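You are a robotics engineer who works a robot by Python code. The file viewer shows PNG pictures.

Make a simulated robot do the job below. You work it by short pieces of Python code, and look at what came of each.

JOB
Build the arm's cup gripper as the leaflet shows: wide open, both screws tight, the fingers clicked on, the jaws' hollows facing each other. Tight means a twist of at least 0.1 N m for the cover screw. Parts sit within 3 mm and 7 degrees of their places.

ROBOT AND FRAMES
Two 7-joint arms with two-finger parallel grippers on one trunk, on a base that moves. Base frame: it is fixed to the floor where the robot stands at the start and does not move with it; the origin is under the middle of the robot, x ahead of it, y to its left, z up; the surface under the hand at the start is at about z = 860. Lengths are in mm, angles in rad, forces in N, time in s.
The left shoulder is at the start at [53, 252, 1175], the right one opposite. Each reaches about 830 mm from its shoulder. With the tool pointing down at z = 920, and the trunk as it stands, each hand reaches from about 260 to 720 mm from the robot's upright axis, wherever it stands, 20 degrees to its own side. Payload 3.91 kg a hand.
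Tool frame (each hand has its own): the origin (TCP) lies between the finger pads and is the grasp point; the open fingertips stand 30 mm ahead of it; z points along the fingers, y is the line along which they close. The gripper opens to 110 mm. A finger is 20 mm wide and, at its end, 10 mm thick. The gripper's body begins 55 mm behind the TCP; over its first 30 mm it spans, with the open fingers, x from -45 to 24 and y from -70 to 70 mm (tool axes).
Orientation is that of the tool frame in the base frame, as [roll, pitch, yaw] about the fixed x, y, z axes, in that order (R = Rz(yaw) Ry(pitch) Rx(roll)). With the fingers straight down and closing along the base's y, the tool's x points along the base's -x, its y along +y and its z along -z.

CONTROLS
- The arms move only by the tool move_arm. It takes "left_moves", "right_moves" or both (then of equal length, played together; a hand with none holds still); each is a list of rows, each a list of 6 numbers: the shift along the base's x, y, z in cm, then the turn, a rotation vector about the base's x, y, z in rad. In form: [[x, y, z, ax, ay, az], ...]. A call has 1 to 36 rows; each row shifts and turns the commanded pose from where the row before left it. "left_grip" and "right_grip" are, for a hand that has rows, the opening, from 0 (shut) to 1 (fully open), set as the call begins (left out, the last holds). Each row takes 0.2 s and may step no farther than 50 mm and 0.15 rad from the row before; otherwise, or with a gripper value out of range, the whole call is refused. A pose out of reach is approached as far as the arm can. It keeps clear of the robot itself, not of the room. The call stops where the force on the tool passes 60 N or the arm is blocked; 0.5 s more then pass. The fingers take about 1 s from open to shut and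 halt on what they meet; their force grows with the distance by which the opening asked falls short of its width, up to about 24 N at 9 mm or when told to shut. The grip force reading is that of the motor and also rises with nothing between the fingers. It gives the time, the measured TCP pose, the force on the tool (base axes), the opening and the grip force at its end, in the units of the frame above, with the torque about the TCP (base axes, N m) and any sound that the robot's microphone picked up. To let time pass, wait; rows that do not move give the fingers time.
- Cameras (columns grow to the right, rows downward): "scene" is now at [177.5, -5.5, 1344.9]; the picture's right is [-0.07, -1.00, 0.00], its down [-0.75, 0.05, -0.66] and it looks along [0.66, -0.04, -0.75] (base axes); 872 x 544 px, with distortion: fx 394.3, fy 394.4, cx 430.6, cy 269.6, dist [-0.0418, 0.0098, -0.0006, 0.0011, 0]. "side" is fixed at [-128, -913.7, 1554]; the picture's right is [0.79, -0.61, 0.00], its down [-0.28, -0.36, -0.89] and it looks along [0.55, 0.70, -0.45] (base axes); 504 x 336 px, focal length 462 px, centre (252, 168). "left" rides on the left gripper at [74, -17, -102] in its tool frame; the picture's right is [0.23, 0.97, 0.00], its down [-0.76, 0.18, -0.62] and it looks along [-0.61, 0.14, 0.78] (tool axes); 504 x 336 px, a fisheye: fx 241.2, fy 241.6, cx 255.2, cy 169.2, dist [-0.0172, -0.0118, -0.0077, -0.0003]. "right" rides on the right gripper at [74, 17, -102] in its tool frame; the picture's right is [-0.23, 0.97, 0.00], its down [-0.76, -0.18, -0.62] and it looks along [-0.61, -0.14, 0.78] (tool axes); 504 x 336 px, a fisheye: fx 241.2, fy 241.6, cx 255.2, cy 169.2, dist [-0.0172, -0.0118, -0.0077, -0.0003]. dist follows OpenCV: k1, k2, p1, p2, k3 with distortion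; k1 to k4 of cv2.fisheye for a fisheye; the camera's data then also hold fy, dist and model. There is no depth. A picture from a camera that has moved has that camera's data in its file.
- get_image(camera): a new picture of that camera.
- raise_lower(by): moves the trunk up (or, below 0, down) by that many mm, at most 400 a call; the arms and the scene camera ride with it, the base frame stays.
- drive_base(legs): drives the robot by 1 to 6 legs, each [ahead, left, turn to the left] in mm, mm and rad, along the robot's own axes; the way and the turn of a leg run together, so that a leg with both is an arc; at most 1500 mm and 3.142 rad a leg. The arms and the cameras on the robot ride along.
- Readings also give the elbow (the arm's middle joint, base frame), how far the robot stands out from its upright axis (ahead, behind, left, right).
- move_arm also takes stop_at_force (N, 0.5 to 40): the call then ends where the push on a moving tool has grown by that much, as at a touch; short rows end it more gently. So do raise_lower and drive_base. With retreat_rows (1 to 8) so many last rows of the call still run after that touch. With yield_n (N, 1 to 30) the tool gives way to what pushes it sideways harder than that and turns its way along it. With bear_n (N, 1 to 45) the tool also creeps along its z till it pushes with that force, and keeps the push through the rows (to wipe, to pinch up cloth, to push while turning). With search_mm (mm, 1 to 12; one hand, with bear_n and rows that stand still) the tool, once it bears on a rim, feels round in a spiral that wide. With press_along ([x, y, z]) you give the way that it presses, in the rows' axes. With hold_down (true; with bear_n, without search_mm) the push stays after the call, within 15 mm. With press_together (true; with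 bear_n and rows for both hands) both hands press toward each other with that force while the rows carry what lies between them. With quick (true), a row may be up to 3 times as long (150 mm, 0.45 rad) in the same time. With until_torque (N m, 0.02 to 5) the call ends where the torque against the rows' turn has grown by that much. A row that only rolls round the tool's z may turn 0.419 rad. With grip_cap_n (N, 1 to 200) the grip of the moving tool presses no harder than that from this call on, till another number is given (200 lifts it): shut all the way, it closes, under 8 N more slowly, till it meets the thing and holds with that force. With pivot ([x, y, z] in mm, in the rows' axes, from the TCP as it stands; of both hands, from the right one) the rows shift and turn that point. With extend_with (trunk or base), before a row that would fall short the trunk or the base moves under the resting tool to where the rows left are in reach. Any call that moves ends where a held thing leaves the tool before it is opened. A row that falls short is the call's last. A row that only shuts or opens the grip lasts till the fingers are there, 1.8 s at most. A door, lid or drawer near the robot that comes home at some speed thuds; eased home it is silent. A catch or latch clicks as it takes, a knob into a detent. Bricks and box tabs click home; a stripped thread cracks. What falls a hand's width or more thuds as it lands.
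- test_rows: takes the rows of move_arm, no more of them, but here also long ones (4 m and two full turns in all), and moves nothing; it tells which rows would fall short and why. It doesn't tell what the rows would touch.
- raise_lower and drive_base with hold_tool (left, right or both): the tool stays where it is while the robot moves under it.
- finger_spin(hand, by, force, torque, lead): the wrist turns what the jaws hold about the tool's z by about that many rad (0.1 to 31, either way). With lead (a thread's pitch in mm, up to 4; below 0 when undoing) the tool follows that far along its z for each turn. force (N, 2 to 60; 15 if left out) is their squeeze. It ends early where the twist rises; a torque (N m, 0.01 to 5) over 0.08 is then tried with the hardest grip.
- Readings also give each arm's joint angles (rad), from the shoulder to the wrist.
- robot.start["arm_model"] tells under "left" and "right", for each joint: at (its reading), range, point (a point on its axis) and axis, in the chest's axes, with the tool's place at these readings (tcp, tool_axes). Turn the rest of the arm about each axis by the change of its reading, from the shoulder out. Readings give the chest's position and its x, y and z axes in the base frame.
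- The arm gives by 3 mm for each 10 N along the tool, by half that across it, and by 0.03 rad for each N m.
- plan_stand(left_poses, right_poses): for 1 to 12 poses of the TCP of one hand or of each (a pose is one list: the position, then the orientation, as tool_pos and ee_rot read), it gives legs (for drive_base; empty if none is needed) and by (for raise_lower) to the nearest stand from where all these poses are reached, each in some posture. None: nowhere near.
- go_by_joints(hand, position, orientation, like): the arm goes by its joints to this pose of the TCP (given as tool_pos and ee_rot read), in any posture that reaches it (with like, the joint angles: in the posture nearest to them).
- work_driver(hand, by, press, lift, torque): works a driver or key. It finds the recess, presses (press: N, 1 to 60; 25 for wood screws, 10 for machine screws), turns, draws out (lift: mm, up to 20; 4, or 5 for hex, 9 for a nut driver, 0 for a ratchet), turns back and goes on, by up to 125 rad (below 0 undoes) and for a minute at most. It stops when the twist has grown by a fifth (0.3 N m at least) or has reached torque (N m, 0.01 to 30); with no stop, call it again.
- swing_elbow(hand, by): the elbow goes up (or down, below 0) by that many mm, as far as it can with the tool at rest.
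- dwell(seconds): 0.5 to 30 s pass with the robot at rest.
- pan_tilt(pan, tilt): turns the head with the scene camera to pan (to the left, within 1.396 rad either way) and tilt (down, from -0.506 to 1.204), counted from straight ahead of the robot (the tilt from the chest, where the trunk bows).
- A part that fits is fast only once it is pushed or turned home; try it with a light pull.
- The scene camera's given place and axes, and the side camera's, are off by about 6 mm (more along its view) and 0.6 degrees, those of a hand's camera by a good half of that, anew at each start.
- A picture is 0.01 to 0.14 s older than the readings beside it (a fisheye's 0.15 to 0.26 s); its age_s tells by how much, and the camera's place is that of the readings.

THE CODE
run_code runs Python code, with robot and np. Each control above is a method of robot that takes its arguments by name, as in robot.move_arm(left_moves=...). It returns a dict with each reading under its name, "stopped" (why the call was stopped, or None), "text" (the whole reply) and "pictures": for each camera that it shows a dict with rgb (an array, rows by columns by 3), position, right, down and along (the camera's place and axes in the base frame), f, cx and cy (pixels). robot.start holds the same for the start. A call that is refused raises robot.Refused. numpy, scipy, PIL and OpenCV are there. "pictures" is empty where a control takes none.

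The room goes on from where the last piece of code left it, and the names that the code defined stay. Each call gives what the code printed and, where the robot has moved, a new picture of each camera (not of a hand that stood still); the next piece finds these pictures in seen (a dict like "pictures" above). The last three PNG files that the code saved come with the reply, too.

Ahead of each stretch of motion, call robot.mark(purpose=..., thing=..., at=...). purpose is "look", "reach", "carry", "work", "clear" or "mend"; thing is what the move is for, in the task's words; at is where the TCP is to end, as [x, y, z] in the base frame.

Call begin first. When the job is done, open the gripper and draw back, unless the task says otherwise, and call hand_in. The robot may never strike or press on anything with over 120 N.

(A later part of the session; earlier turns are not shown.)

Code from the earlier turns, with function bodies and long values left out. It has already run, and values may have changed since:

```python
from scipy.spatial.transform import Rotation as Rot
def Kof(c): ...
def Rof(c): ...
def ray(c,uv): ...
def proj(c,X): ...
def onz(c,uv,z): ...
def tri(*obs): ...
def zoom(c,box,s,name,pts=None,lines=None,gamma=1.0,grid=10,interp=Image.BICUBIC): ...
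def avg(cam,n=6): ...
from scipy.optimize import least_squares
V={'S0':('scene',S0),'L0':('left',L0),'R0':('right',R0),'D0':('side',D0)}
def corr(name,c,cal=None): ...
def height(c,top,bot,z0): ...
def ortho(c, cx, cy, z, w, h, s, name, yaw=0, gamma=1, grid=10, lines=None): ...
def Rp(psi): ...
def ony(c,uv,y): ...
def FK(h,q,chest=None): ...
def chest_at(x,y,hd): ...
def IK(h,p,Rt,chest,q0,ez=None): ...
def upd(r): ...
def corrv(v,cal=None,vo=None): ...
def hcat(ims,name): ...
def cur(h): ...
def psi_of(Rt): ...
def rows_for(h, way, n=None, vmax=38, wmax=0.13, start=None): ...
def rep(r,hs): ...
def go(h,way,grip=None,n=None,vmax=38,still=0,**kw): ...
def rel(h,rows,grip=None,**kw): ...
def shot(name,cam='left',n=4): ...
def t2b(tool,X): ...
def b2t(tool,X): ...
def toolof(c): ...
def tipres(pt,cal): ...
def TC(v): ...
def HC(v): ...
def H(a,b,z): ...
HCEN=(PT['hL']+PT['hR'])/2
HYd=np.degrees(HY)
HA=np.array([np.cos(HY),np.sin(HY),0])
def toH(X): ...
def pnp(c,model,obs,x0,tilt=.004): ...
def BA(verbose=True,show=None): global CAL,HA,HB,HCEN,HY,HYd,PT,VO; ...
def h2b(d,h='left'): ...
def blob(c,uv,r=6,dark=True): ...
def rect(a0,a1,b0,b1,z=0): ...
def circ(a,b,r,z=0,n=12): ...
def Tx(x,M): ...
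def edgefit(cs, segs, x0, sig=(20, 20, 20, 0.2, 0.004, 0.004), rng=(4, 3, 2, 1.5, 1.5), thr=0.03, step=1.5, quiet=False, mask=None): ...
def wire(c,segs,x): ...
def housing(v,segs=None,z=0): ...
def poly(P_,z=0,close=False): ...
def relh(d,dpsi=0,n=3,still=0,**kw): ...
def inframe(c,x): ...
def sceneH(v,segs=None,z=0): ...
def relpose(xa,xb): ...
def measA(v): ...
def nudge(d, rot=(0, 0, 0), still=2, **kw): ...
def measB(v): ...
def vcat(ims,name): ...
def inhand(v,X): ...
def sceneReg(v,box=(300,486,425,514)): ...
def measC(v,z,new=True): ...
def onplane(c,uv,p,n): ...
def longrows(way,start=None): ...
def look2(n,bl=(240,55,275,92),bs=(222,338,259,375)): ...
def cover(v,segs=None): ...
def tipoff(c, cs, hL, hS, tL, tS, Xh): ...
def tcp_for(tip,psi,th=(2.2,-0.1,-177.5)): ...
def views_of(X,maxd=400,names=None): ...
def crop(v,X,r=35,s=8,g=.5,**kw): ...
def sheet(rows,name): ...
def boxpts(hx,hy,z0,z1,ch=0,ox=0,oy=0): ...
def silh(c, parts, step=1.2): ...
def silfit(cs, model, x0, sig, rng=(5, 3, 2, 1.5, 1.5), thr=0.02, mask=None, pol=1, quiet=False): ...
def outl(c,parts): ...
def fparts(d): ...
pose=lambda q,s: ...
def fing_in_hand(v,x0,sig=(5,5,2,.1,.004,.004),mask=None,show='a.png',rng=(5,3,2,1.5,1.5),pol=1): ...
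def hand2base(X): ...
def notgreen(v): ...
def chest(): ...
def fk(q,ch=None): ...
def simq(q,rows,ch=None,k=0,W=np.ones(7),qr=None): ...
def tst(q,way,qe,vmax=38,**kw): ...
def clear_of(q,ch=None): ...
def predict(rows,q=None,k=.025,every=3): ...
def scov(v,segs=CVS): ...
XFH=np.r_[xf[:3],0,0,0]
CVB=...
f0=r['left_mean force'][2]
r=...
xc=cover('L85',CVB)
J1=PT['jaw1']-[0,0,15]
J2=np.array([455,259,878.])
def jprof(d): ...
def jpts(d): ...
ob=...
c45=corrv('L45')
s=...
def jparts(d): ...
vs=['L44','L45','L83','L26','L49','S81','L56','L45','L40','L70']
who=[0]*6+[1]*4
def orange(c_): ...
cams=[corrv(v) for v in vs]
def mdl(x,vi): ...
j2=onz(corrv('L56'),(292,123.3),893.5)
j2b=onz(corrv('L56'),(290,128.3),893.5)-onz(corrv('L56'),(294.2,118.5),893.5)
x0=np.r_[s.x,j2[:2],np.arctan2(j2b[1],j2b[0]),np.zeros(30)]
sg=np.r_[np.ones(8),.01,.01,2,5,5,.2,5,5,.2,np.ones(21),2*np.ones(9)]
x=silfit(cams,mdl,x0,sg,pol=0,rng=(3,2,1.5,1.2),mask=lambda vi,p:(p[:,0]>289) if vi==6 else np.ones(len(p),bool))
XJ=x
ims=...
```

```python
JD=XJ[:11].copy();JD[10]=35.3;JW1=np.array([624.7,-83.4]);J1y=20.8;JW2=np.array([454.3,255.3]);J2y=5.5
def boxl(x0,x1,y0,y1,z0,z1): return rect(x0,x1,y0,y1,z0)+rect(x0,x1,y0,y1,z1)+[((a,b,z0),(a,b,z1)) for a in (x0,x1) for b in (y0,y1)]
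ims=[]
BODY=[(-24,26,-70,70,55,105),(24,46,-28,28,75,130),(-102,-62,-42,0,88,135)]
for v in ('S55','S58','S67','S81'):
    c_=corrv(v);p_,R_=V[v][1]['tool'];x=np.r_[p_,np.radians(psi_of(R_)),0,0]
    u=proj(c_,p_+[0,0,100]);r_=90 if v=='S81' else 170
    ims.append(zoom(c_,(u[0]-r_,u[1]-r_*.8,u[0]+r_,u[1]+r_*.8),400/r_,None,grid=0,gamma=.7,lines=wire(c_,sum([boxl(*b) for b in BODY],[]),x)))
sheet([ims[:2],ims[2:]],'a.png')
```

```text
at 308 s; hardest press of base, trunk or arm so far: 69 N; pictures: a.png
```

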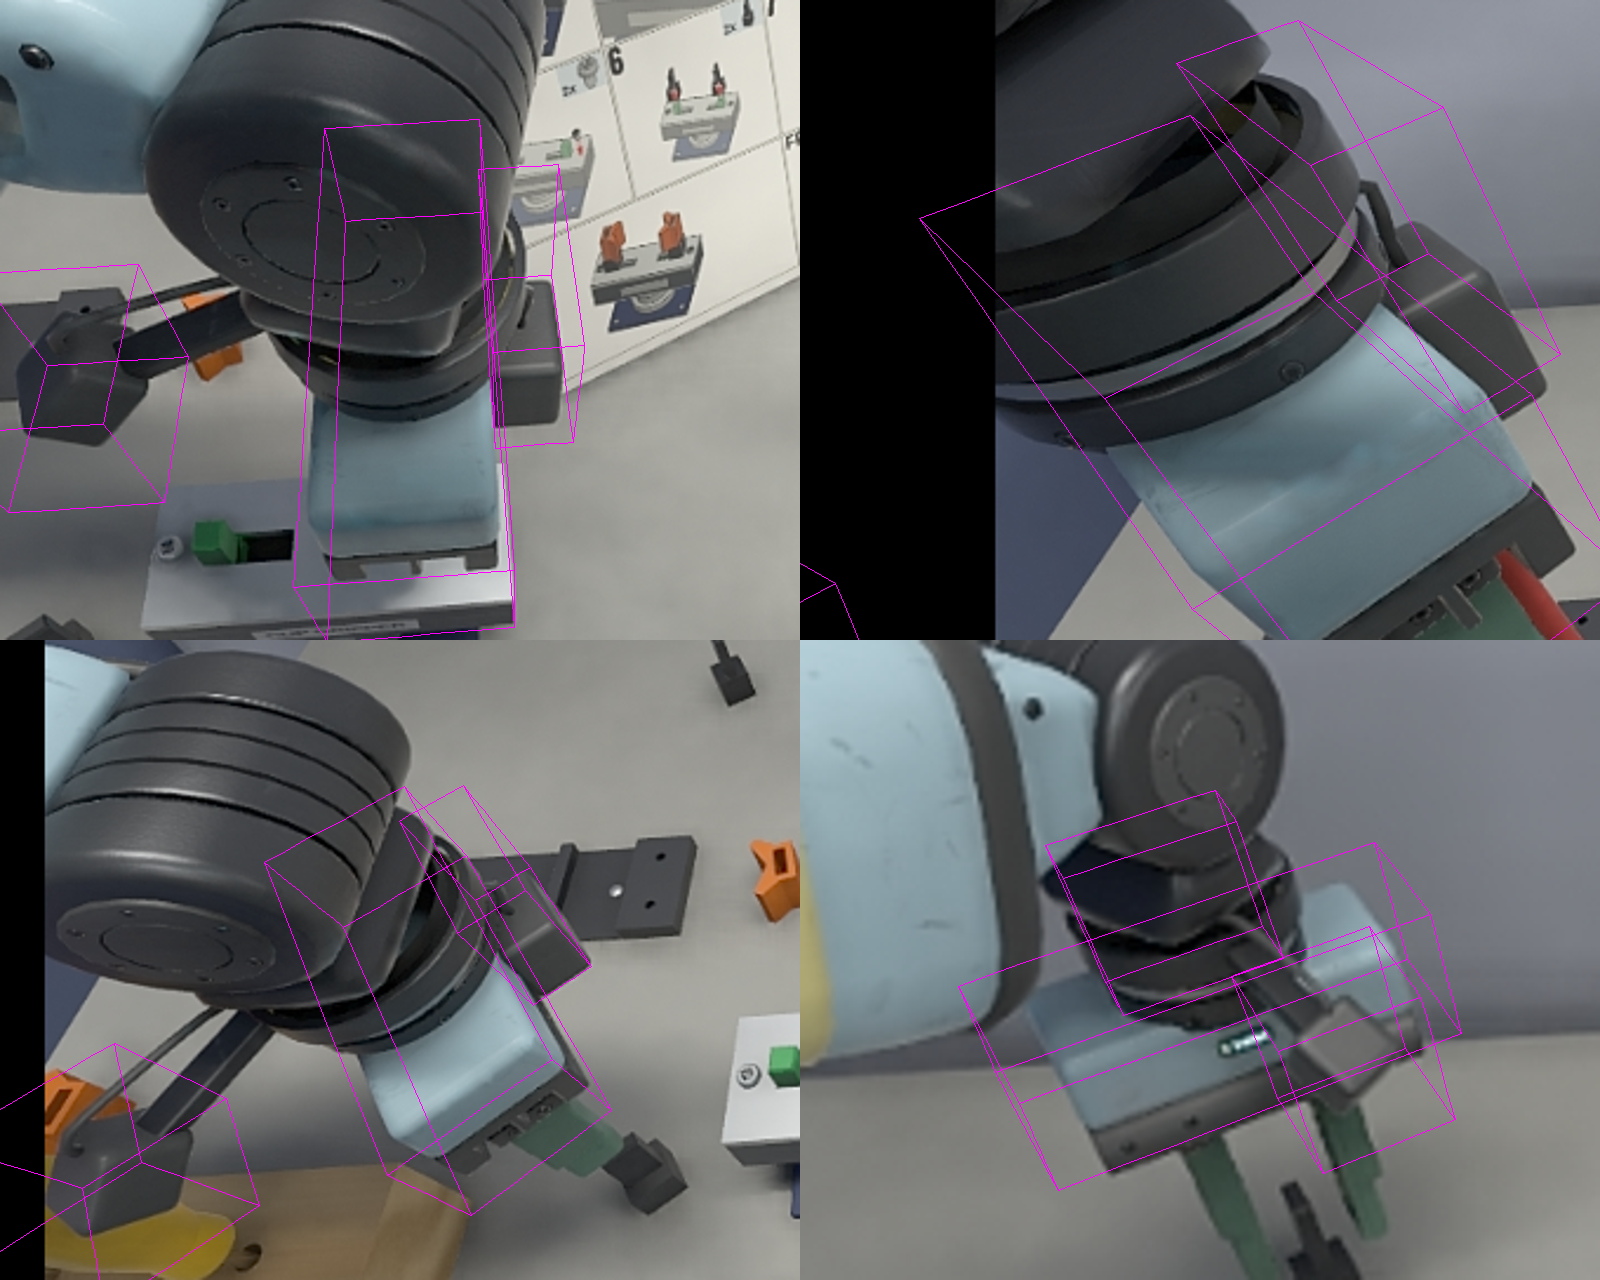

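```python
def jaw_tcp(JW,hd,z,off=2.7): return np.r_[JW+off*np.array([-np.sin(np.radians(hd)),np.cos(np.radians(hd))]),z]
p,_=cur('left')
way=[(p+36*HA+[0,0,12],None),((578,-128,995),16),(jaw_tcp(JW1,J1y,948),J1y),(jaw_tcp(JW1,J1y,908),J1y)]
rows=rows_for('left',way);t=robot.test_rows(left_moves=rows)['text'];print(t);q=predict(rows)
def jaw_in_hand(v,x0,sig=(5,5,3,.1,.006,.006),show='a.png',rng=(4,3,2,1.5,1.5),mask=None):
    hc=HC(v);m=lambda x,vi:[Tx(x,P_) for P_ in jparts(JD)]
    x=silfit([hc],m,x0,sig,mask=mask or notgreen(v),rng=rng,pol=0);print('jaw',x[:3],np.degrees(x[3:]))
    u=proj(hc,Tx(x,[0,3,20]));zoom(hc,(u[0]-55,u[1]-55,u[0]+55,u[1]+55),9,show,lines=outl(hc,m(x,0))+wire(hc,rect(-JD[8],JD[8],-JD[9],JD[9],JD[10]),x),gamma=.7);return x
if t.startswith('every') and clear_of(q).min()>80:
    robot.mark(purpose='clear',thing='second finger',at=(p+36*HA+[0,0,12]).tolist())
    rel('left',[[0,0,0]],grip=38/110)
    c=shot('L86',n=6)
    robot.mark(purpose='reach',thing='first jaw',at=jaw_tcp(JW1,J1y,898).tolist())
    go('left',way,still=3)
    c=shot('L87',n=6);cs=shot('S87','scene',n=8)
    xj=jaw_in_hand('L87',np.r_[inhand('L87',np.r_[JW1,859]),0,0,0]);print(inhand('L87',np.r_[JW1,859]))
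```

```text
every row is in reach
0 [ 502. -228. 1000.] elbow [ 497.   61. 1301.] clear [216. 213.] lim 0.41
3 [ 554. -198. 1009.] elbow [ 493.   99. 1262.] clear [184. 189.] lim 0.53
6 [609. -94. 973.] elbow [ 456.  170. 1214.] clear [131. 160.] lim 0.61
9 [623. -81. 907.] elbow [ 454.  169. 1164.] clear [ 89. 123.] lim 0.64
left t 309.0 pos [ 501.4 -228.3  999.5] psi 8.23 tilt [-0.22  0.08] F [0.7, 0.4, -0.2] T [-0.02, -0.01, -0.01] w 38.0 gf 0.1 
   q [2.211, 0.227, -1.915, 2.107, 1.716, -1.182, 1.796] elbow [496.1, 61.0, 1299.5] chest [206.5, -282.9, 1213.4]
   stopped: None {'left_mean force': [0.28, 0.05, -0.09], 'right_mean force': [0.31, 0.22, -0.21], "left joints allow a turn about the tool's z of": [4.712, -1.222], 'hardest press of base, trunk or arm so far': '69 N', 'stops so far': 1}
left t 311.5 pos [625.4 -79.5 910.5] psi 20.60 tilt [0.14 0.05] F [1.0, 0.3, -1.0] T [-0.03, -0.01, 0.02] w 38.0 gf 0.0 
   q [2.042, 0.506, -2.091, 1.775, 1.614, -1.11, 1.44] elbow [467.8, 146.8, 1238.1] chest [206.6, -282.8, 1213.0]
   stopped: None {'left_mean force': [0.39, -0.04, -0.18], 'right_mean force': [0.13, -0.23, -0.33], "left joints allow a turn about the tool's z of": [4.363, -1.571], 'hardest press of base, trunk or arm so far': '69 N', 'stops so far': 1}
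n [153] med 0.14
jaw [ -0.81  -2.74 -51.64] [ 0.25 -0.32  0.59]
[ -2.2   -2.02 -50.19]
at 312 s; hardest press of base, trunk or arm so far: 69 N; pictures: scene, left, side, a.png
```

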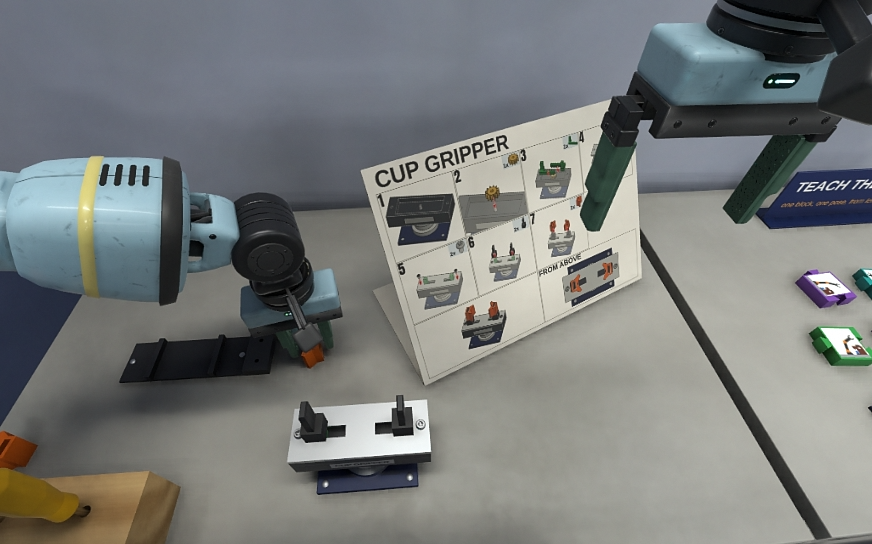

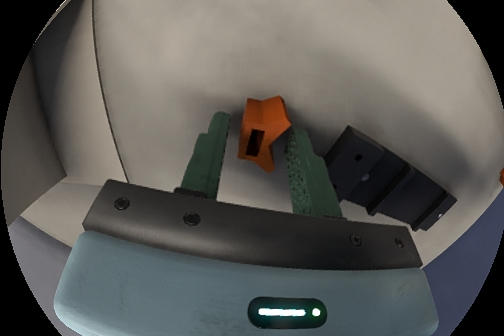

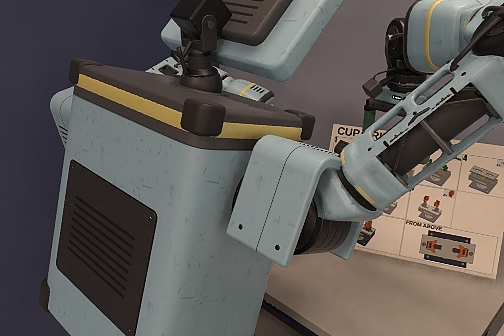

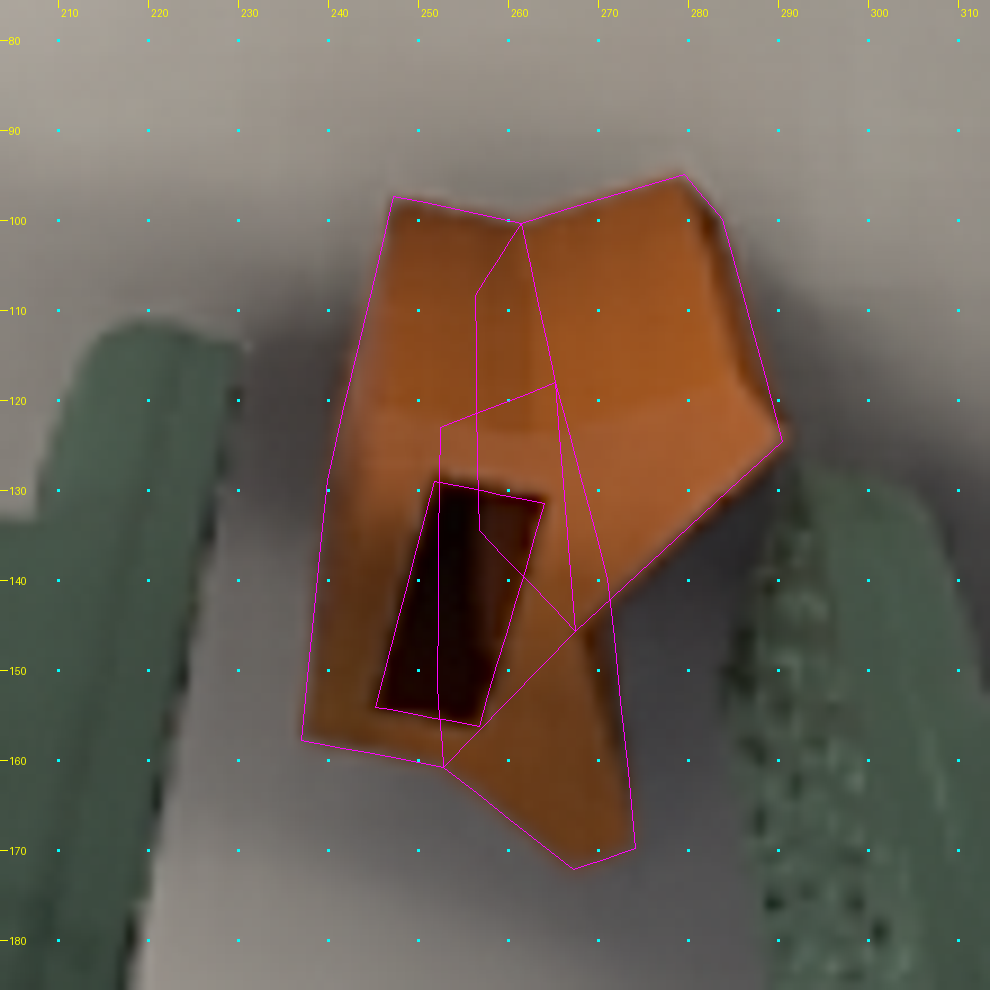

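```python
relh([-.6,-.1,-12.3],n=3,still=1)
rel('left',[[0,0,0],[0,0,0]],grip=0)
c=shot('L88',n=6)
xj=jaw_in_hand('L88',[0,-2.5,-39.5,0,0,0],sig=(2,2,1,.03,.006,.006),rng=(3,2,1.5,1.5))
```

```text
left t 312.6 pos [623.8 -80.2 898.3] psi 20.60 tilt [0.14 0.05] F [-0.1, -0.2, -0.9] T [-0.01, 0.0, -0.03] w 38.0 gf 0.0 
   q [2.018, 0.503, -2.098, 1.768, 1.592, -1.094, 1.449] elbow [472.0, 150.0, 1228.0] chest [206.7, -282.9, 1213.0]
   stopped: None {"left joints allow a turn about the tool's z of": [4.363, -1.571], 'hardest press of base, trunk or arm so far': '69 N', 'stops so far': 1}
left t 313.6 pos [623.9 -80.2 898.3] psi 20.60 tilt [0.14 0.05] F [0.0, 0.1, 0.4] T [0.01, 0.0, -0.01] w 20.5 gf 23.9 
   q [2.018, 0.503, -2.098, 1.768, 1.592, -1.096, 1.449] elbow [472.0, 150.0, 1228.0] chest [206.7, -282.9, 1213.0]
   stopped: None {'left_mean force': [0.19, 0.0, 0.08], 'right_mean force': [-0.1, -0.09, 0.15], "left joints allow a turn about the tool's z of": [4.363, -1.571], 'hardest press of base, trunk or arm so far': '69 N', 'stops so far': 1}
n [91] med 0.14
jaw [  0.45  -2.67 -39.06] [-0.06 -0.23  0.08]
at 314 s; hardest press of base, trunk or arm so far: 69 N; pictures: scene, left, side, a.png
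```

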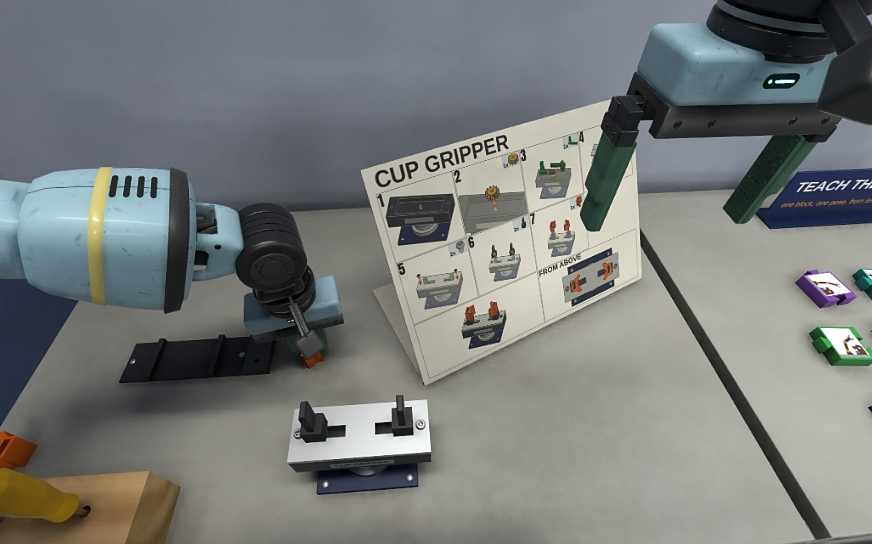

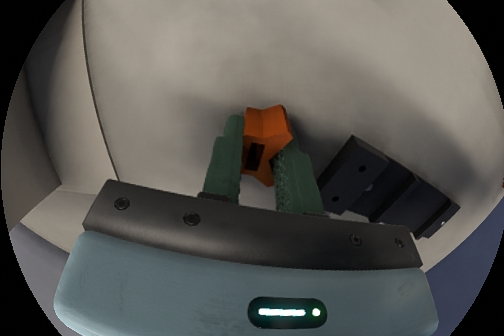

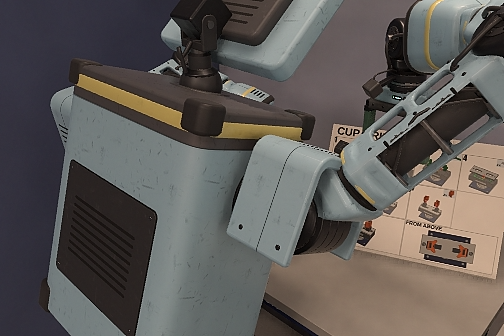

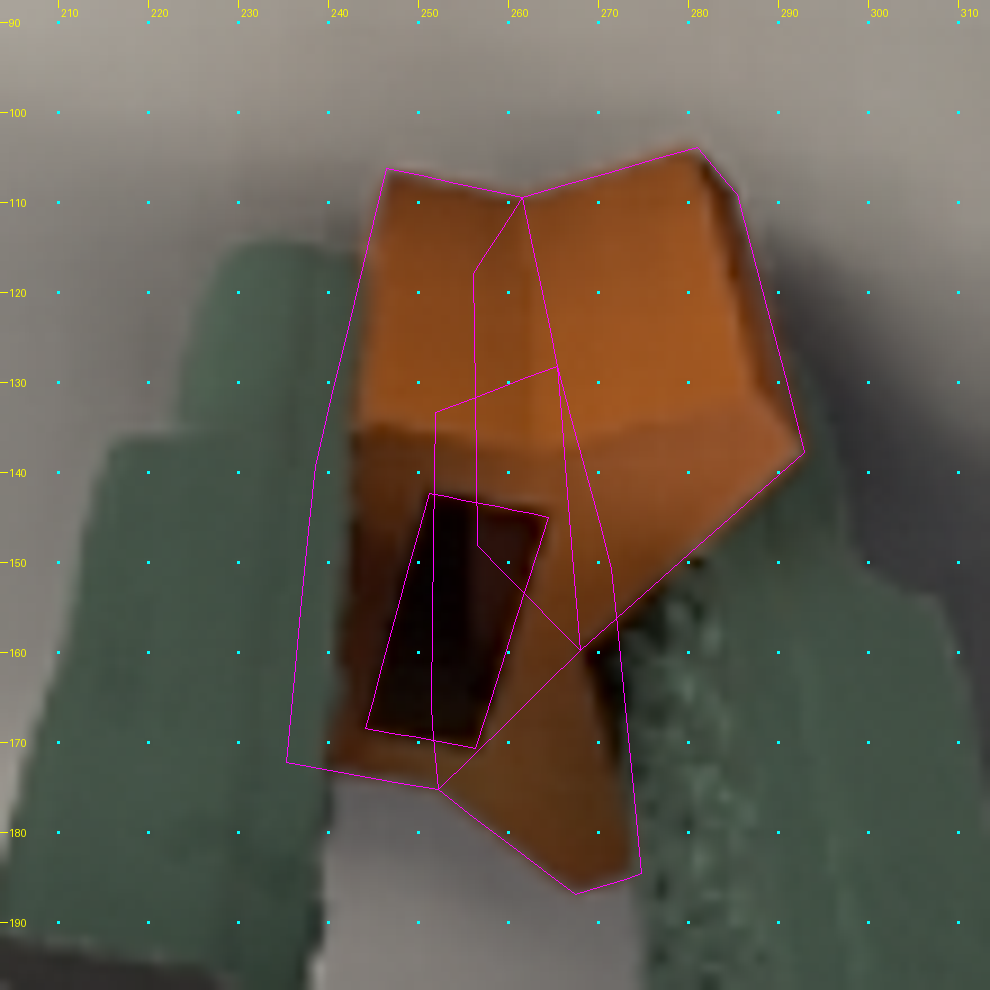

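```python
XJH=np.r_[xj[:3],0,0,0]
p,_=cur('left')
way=[(p+[-1,-1,40],None),((590,-115,1015),15),(H(24,-36,1054),HYd),(H(-.5,-44.6,1047),HYd-.2)]
rows=rows_for('left',way);t=robot.test_rows(left_moves=rows)['text'];print(t)
def coverfit(v,segs):
    p_,Rt=toolof(V[v][1]);x0=np.r_[inhand(v,HCEN+[0,0,6.2]),np.radians(8.2-psi_of(Rt)),0,0]
    x=edgefit(HC(v),segs,x0,sig=(3,3,1.5,.005,.002,.002),rng=(3,2),quiet=True)
    return edgefit(HC(v),segs,np.r_[x[:2],x0[2:]],sig=(3,3,1.5,.01,.004,.004),rng=(2,1.5,1.2,1.2))
if t.startswith('every'):
    robot.mark(purpose='carry',thing='first jaw to the right finger',at=H(0,-44.6,1044).tolist())
    go('left',way,still=3)
    c=shot('L89',n=6);cs=shot('S89','scene',n=6)
    zoom(c,(205,40,385,200),7,'b.png',gamma=.6)
```

```text
every row is in reach
left t 316.3 pos [ 498.9 -228.8 1044.7] psi 8.40 tilt [-0.22  0.08] F [0.1, -0.7, 0.2] T [0.01, -0.01, 0.01] w 20.5 gf 24.0 
   q [2.292, 0.251, -1.841, 2.112, 1.831, -1.237, 1.768] elbow [485.6, 64.4, 1327.3] chest [206.6, -282.9, 1213.2]
   stopped: None {'left_mean force': [-0.11, -0.15, -0.34], 'right_mean force': [-0.11, -0.17, -0.04], "left joints allow a turn about the tool's z of": [4.712, -1.571], 'hardest press of base, trunk or arm so far': '69 N', 'stops so far': 1}
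at 316 s; hardest press of base, trunk or arm so far: 69 N; pictures: scene, left, side, b.png
```

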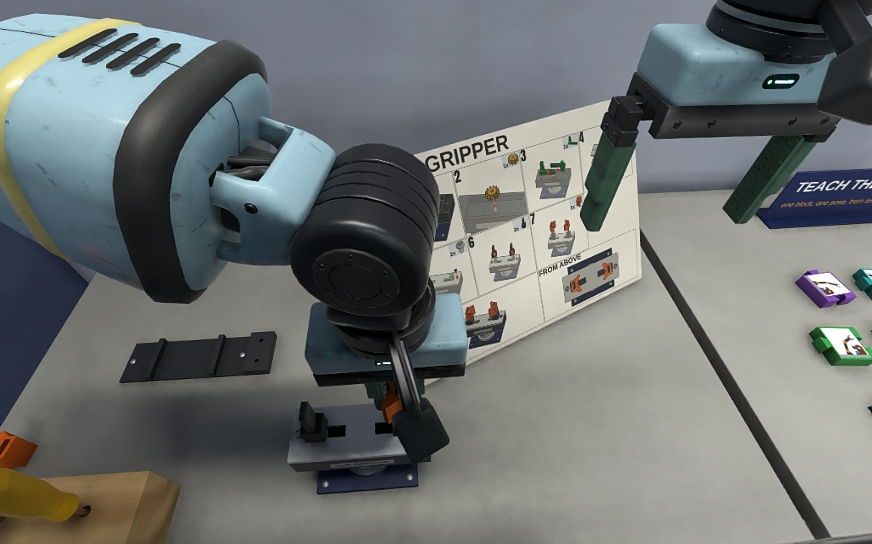

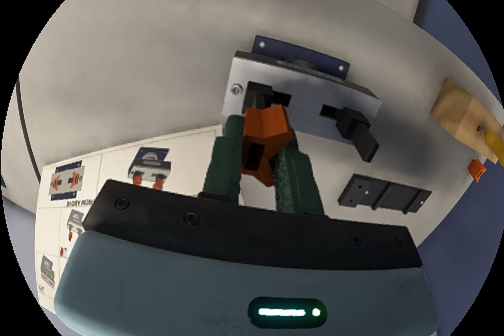

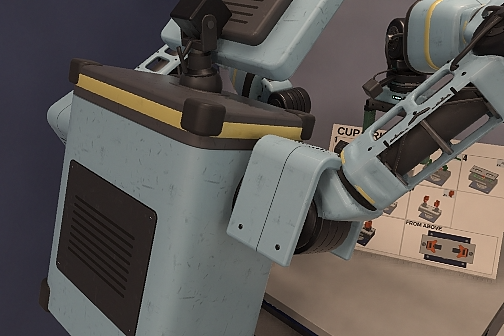

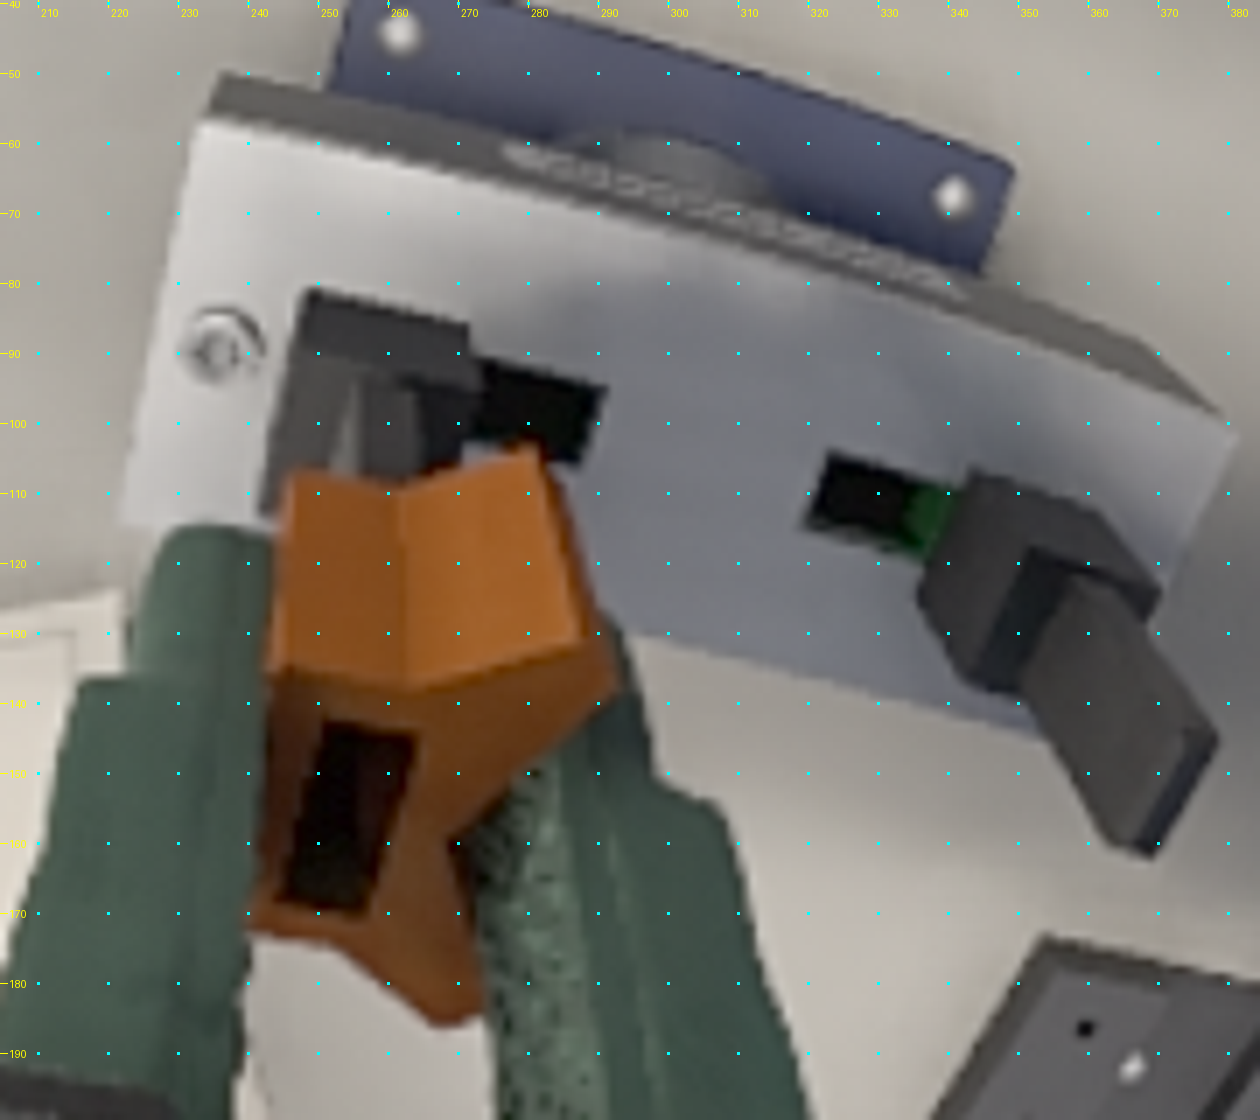

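```python
CVB2=poly([(28.9,-15),(28.9,55)])+poly([(0,75.9),(-28.9,75.9),(-28.9,-75.9),(15,-75.9)])+poly([(6.5,-20),(6.5,-16.3),(-6.5,-16.3),(-6.5,-33)])+poly([(6.5,33),(6.5,16.3),(-6.5,16.3),(-6.5,33)])
xc=coverfit('L89',CVB2)
xc86=coverfit('L86',CVB2)
xf86=fing_in_hand('L86',XFH,sig=(2,2,1,.05,.01,.01),rng=(3,2,1.5,1.5),mask=notgreen('L86'),show='c.png');FR=relpose(xc86,xf86);print('finger in cover (L86)',FR*[1,1,1,57.3,57.3,57.3])
xj=jaw_in_hand('L89',XJH,sig=(2,2,.5,.03,.006,.006),rng=(2,1.5,1.5))
x0=np.r_[Tx(xc,FR[:3]),xc[3:]];print(x0)
xf=fing_in_hand('L89',x0,sig=(2,2,.3,.01,.003,.003),rng=(2,1.5,1.5),mask=lambda vi,p:((p[:,0]<250)&(p[:,1]<111))|(p[:,1]<89),show='b.png')
print('jaw in finger frame',relpose(xf,XJH)*[1,1,1,57.3,57.3,57.3]);print('jaw in cover frame',relpose(xc,XJH)*[1,1,1,57.3,57.3,57.3])
```

```text
fit [   1.6    47.72 -106.46] [ 0.18  0.03 -1.85] n 234 / 246 med 0.28
fit [ -0.13  48.09 -62.9 ] [-0.02  0.25 -0.  ] n 179 / 246 med 0.18
n [122] med 0.14
finger [ -0.31   0.54 -61.  ] [-0.28  0.43 -0.17]
finger in cover (L86) [ -0.17 -47.54   2.11  -0.26   0.18  -0.16]
n [82] med 0.18
jaw [  0.23  -3.03 -38.89] [ 0.03 -0.64  0.06]
[   1.51    0.18 -104.37    0.      0.     -0.03]
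n [42] med 0.13
finger [   2.12    0.19 -104.38] [-0.01  0.05 -1.85]
jaw in finger frame [ 0.43 -2.8  65.35  0.01 -0.05  1.85]
jaw in cover frame [  0.87 -50.35  67.43  -0.18  -0.02   1.85]
at 316 s; hardest press of base, trunk or arm so far: 69 N; pictures: c.png, a.png, b.png
```

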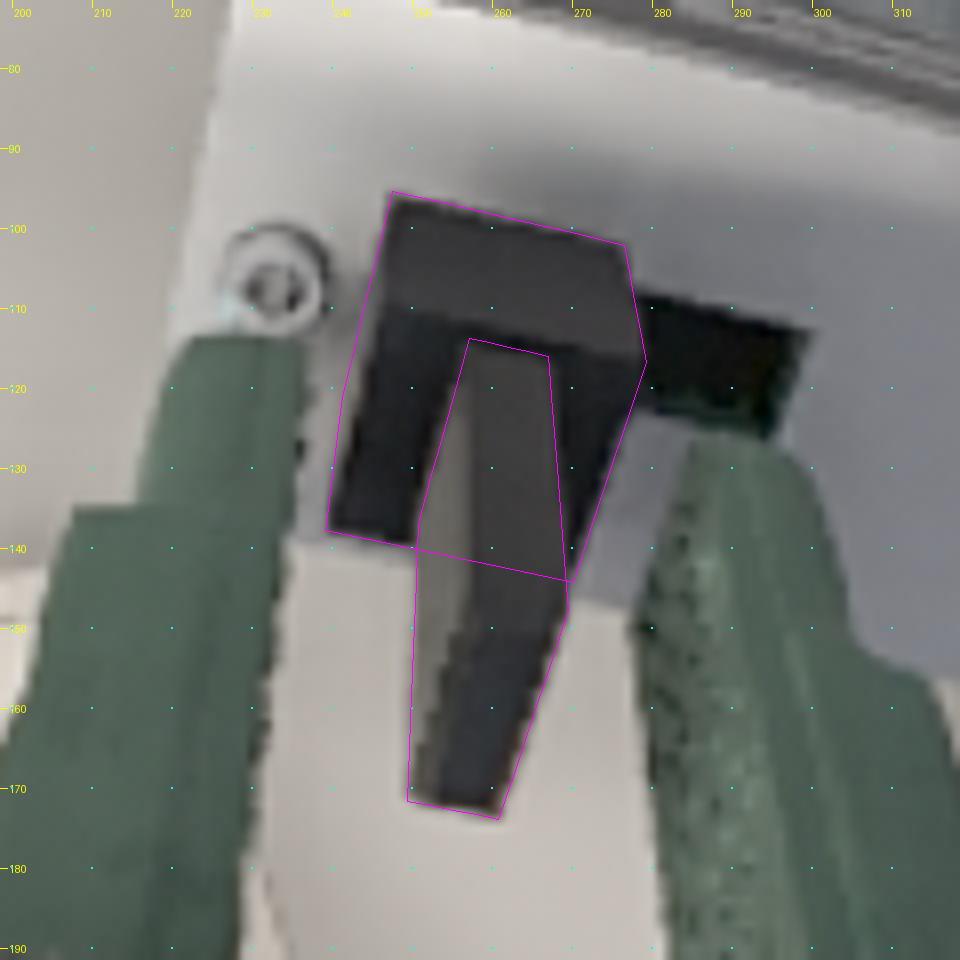

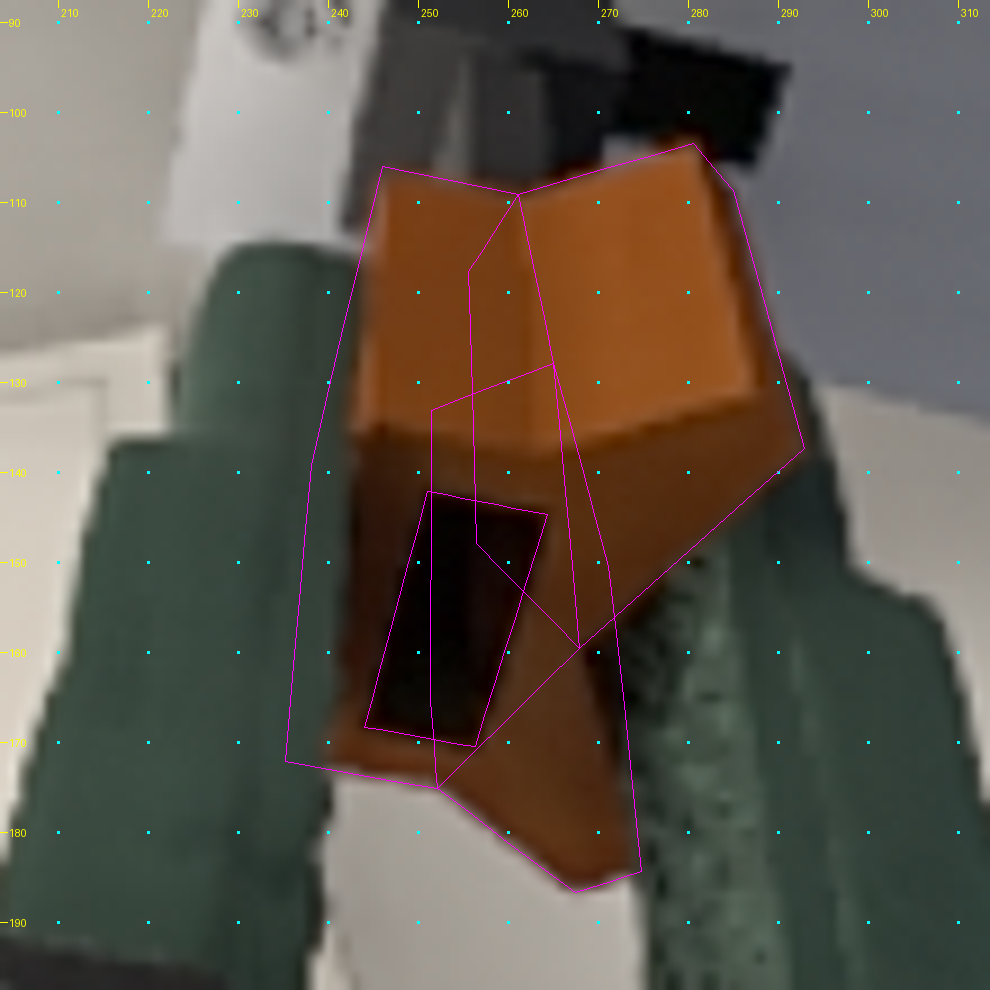

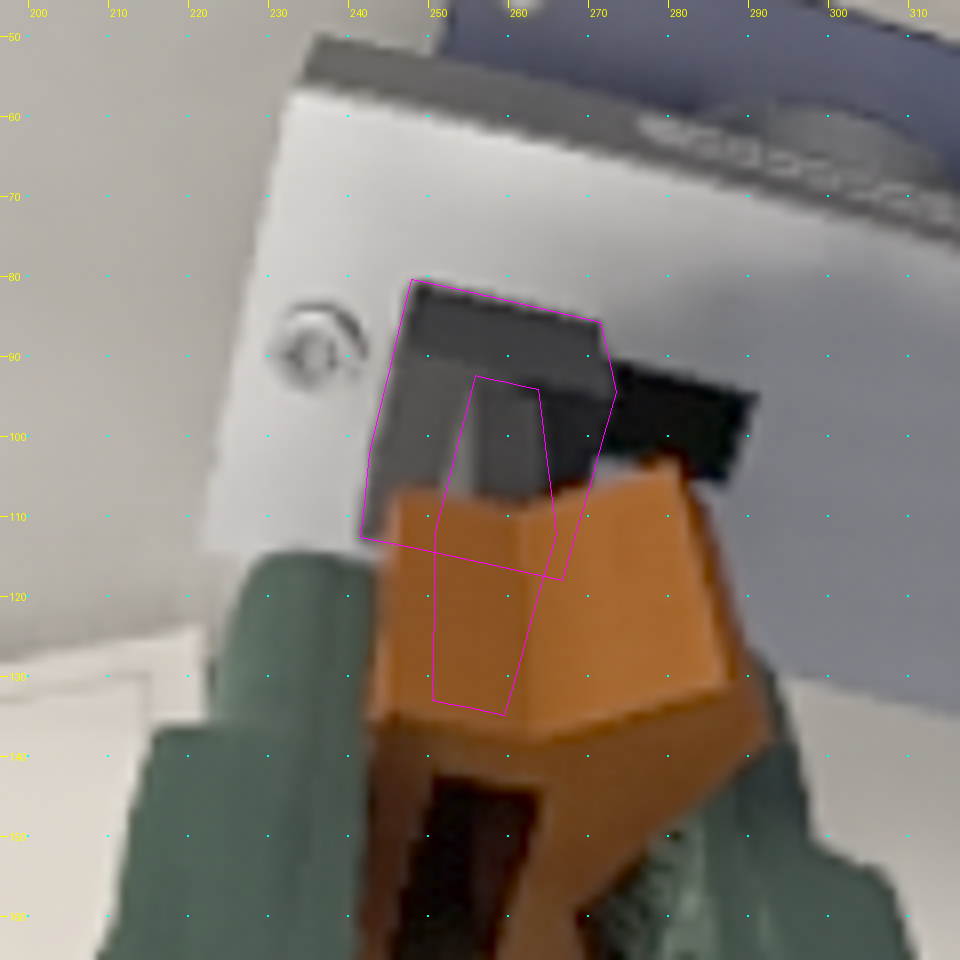

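```python
def handtilt(v):
    p_,Rt=V[v][1]['tool'];s=psi_of(Rt);t=(Rt*Rp(s).inv()).as_rotvec();return -Rot.from_euler('z',-s,degrees=True).apply(t)[:2]
def coverfit(v,segs,show=None):
    p_,Rt=toolof(V[v][1]);x0=np.r_[inhand(v,HCEN+[0,0,6.2]),np.radians(8.2-psi_of(Rt)),handtilt(v)+[0,-.002]]
    x=edgefit(HC(v),segs,x0,sig=(3,3,2,.003,.0002,.0002),rng=(3,2,1.5,1.2,1.2))
    if show:
        hc=HC(v);u=proj(hc,x[:3]);zoom(hc,(u[0]-100,u[1]-65,u[0]+100,u[1]+65),7,show,gamma=.6,lines=wire(hc,segs,x))
    return x
xc=coverfit('L89',CVB2,'a.png')
x0=np.r_[Tx(xc,FR[:3]),xc[3:]];print(x0)
mR=lambda vi,p:((p[:,0]<250)&(p[:,1]<109))|(p[:,1]<89)
xf=fing_in_hand('L89',x0,sig=(2,2,.3,.01,.001,.001),rng=(2,1.5,1.5),mask=mR,show='b.png')
print('jaw in finger frame',relpose(xf,XJH)*[1,1,1,57.3,57.3,57.3]);print('jaw in cover frame',relpose(xc,XJH)*[1,1,1,57.3,57.3,57.3])
```

```text
fit [   1.94   47.66 -106.94] [-0.16  0.21 -0.23] n 235 / 246 med 0.30
[   1.63    0.12 -105.     -0.      0.     -0.  ]
n [41] med 0.12
finger [   2.23    0.27 -105.01] [-0.15  0.21 -0.23]
jaw in finger frame [-1.52 -2.7  65.96  0.15 -0.21  0.23]
jaw in cover frame [ -1.08 -50.09  68.06   0.16  -0.21   0.23]
at 316 s; hardest press of base, trunk or arm so far: 69 N; pictures: a.png, b.png
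```

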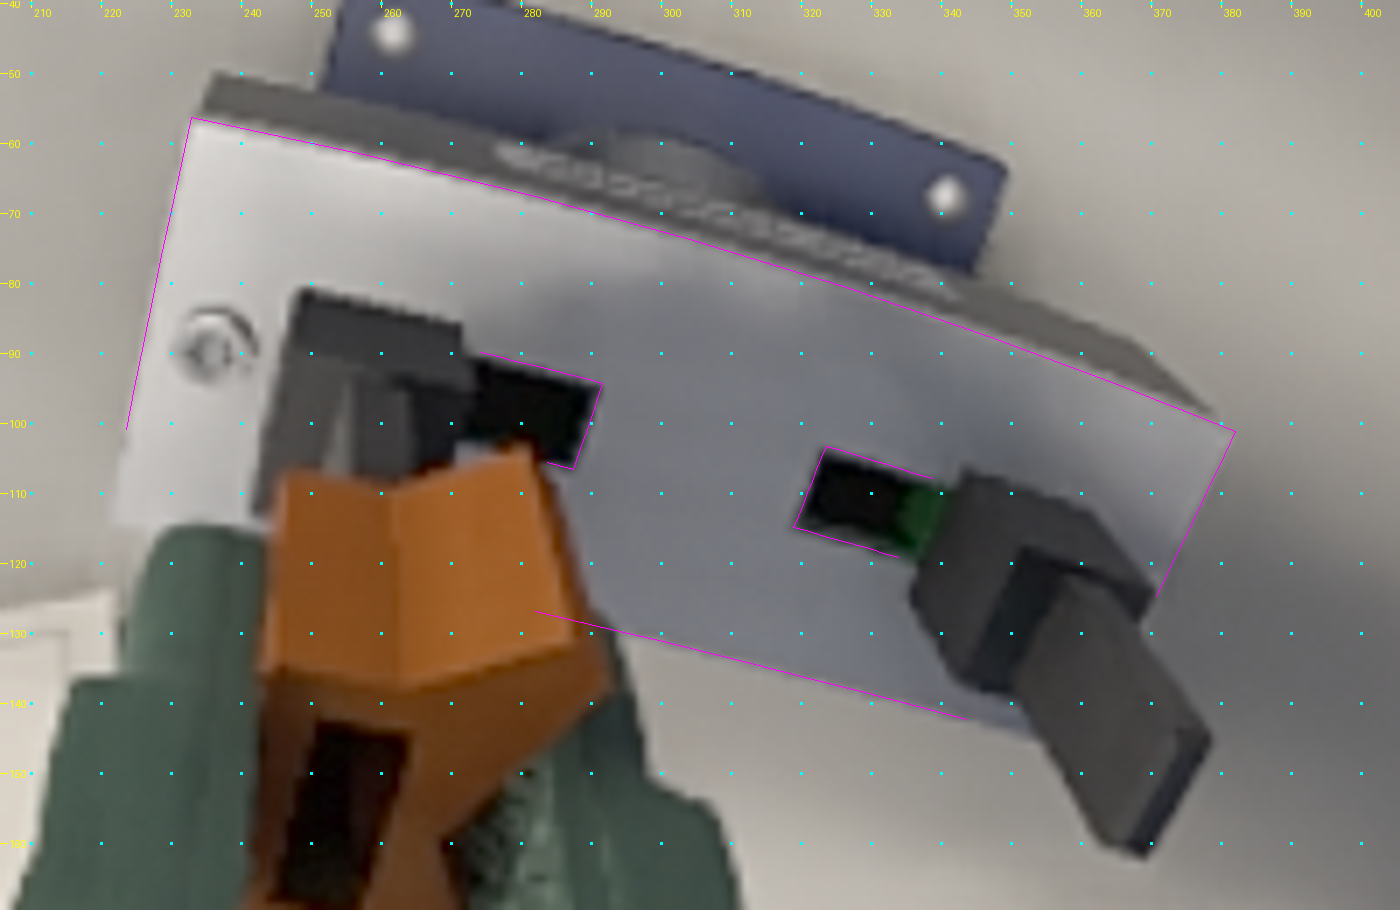

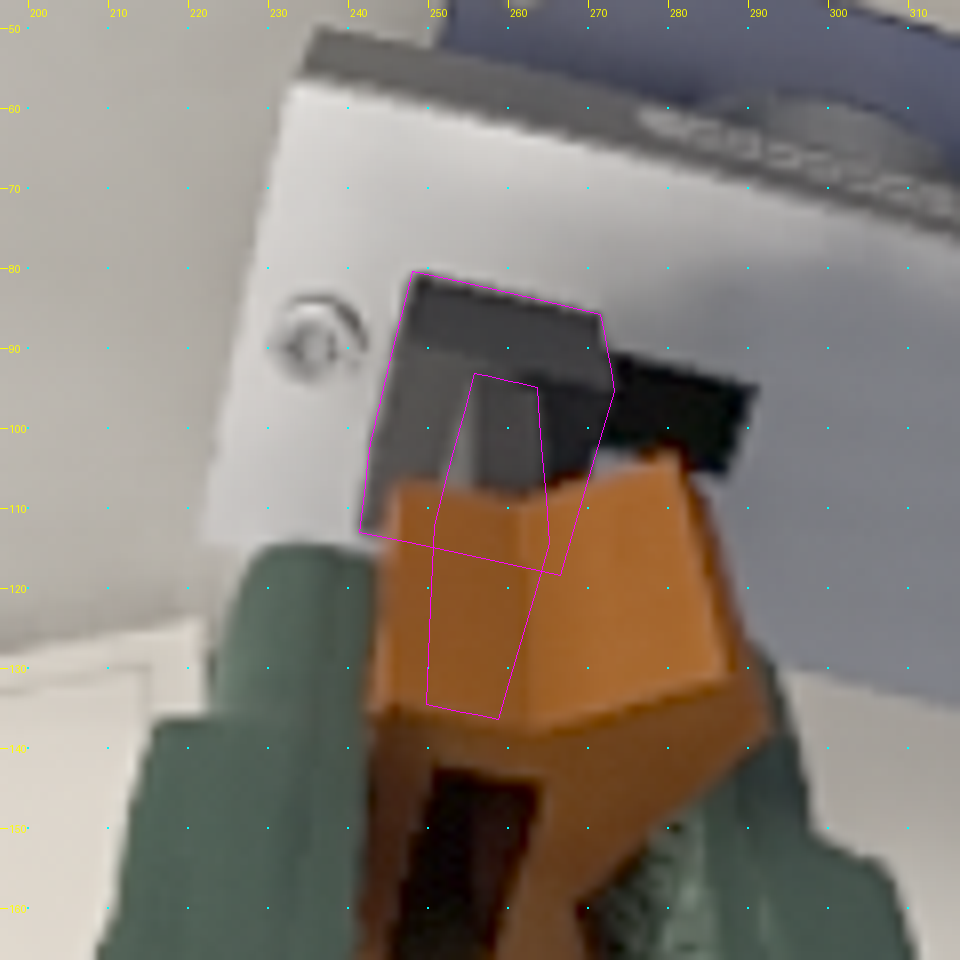

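```python
nudge([1.2,2.3,-2],(.15,-.1,-.15))
def jawoff(v,segs,Fc,msk):
    xc=coverfit(v,segs);x0=np.r_[Tx(xc,Fc[:3]),xc[3:]]
    xf=fing_in_hand(v,x0,sig=(2,2,.3,.01,.001,.001),rng=(2,1.5,1.5),mask=msk,show='b.png')
    print('jaw in finger frame',relpose(xf,XJH)*[1,1,1,57.3,57.3,57.3]);print('jaw in cover frame',relpose(xc,XJH)*[1,1,1,57.3,57.3,57.3])
c=shot('L90',n=6);jawoff('L90',CVB2,FR,lambda vi,p:((p[:,0]<248)&(p[:,1]<109))|(p[:,1]<87))
```

```text
left t 317.0 pos [ 501.  -225.1 1042.4] psi 8.00 tilt [0.01 0.17] F [-0.5, 0.2, -0.1] T [0.02, 0.01, 0.01] w 20.5 gf 23.6 
   q [2.286, 0.257, -1.848, 2.114, 1.824, -1.239, 1.758] elbow [484.8, 68.8, 1325.4] chest [206.6, -283.0, 1213.2]
   stopped: None {'left_mean force': [-0.1, -0.14, -0.06], 'right_mean force': [0.29, 0.22, 0.02], "left joints allow a turn about the tool's z of": [4.712, -1.571], 'hardest press of base, trunk or arm so far': '69 N', 'stops so far': 1}
fit [   0.21   43.8  -105.41] [ 0.41 -0.03 -0.29] n 236 / 246 med 0.29
n [41] med 0.13
finger [   0.96   -3.52 -103.27] [ 0.46 -0.03 -0.29]
jaw in finger frame [-0.19  0.81 64.21 -0.46  0.04  0.29]
jaw in cover frame [  0.24 -46.51  66.32  -0.41   0.04   0.29]
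at 317 s; hardest press of base, trunk or arm so far: 69 N; pictures: scene, side, b.png
```

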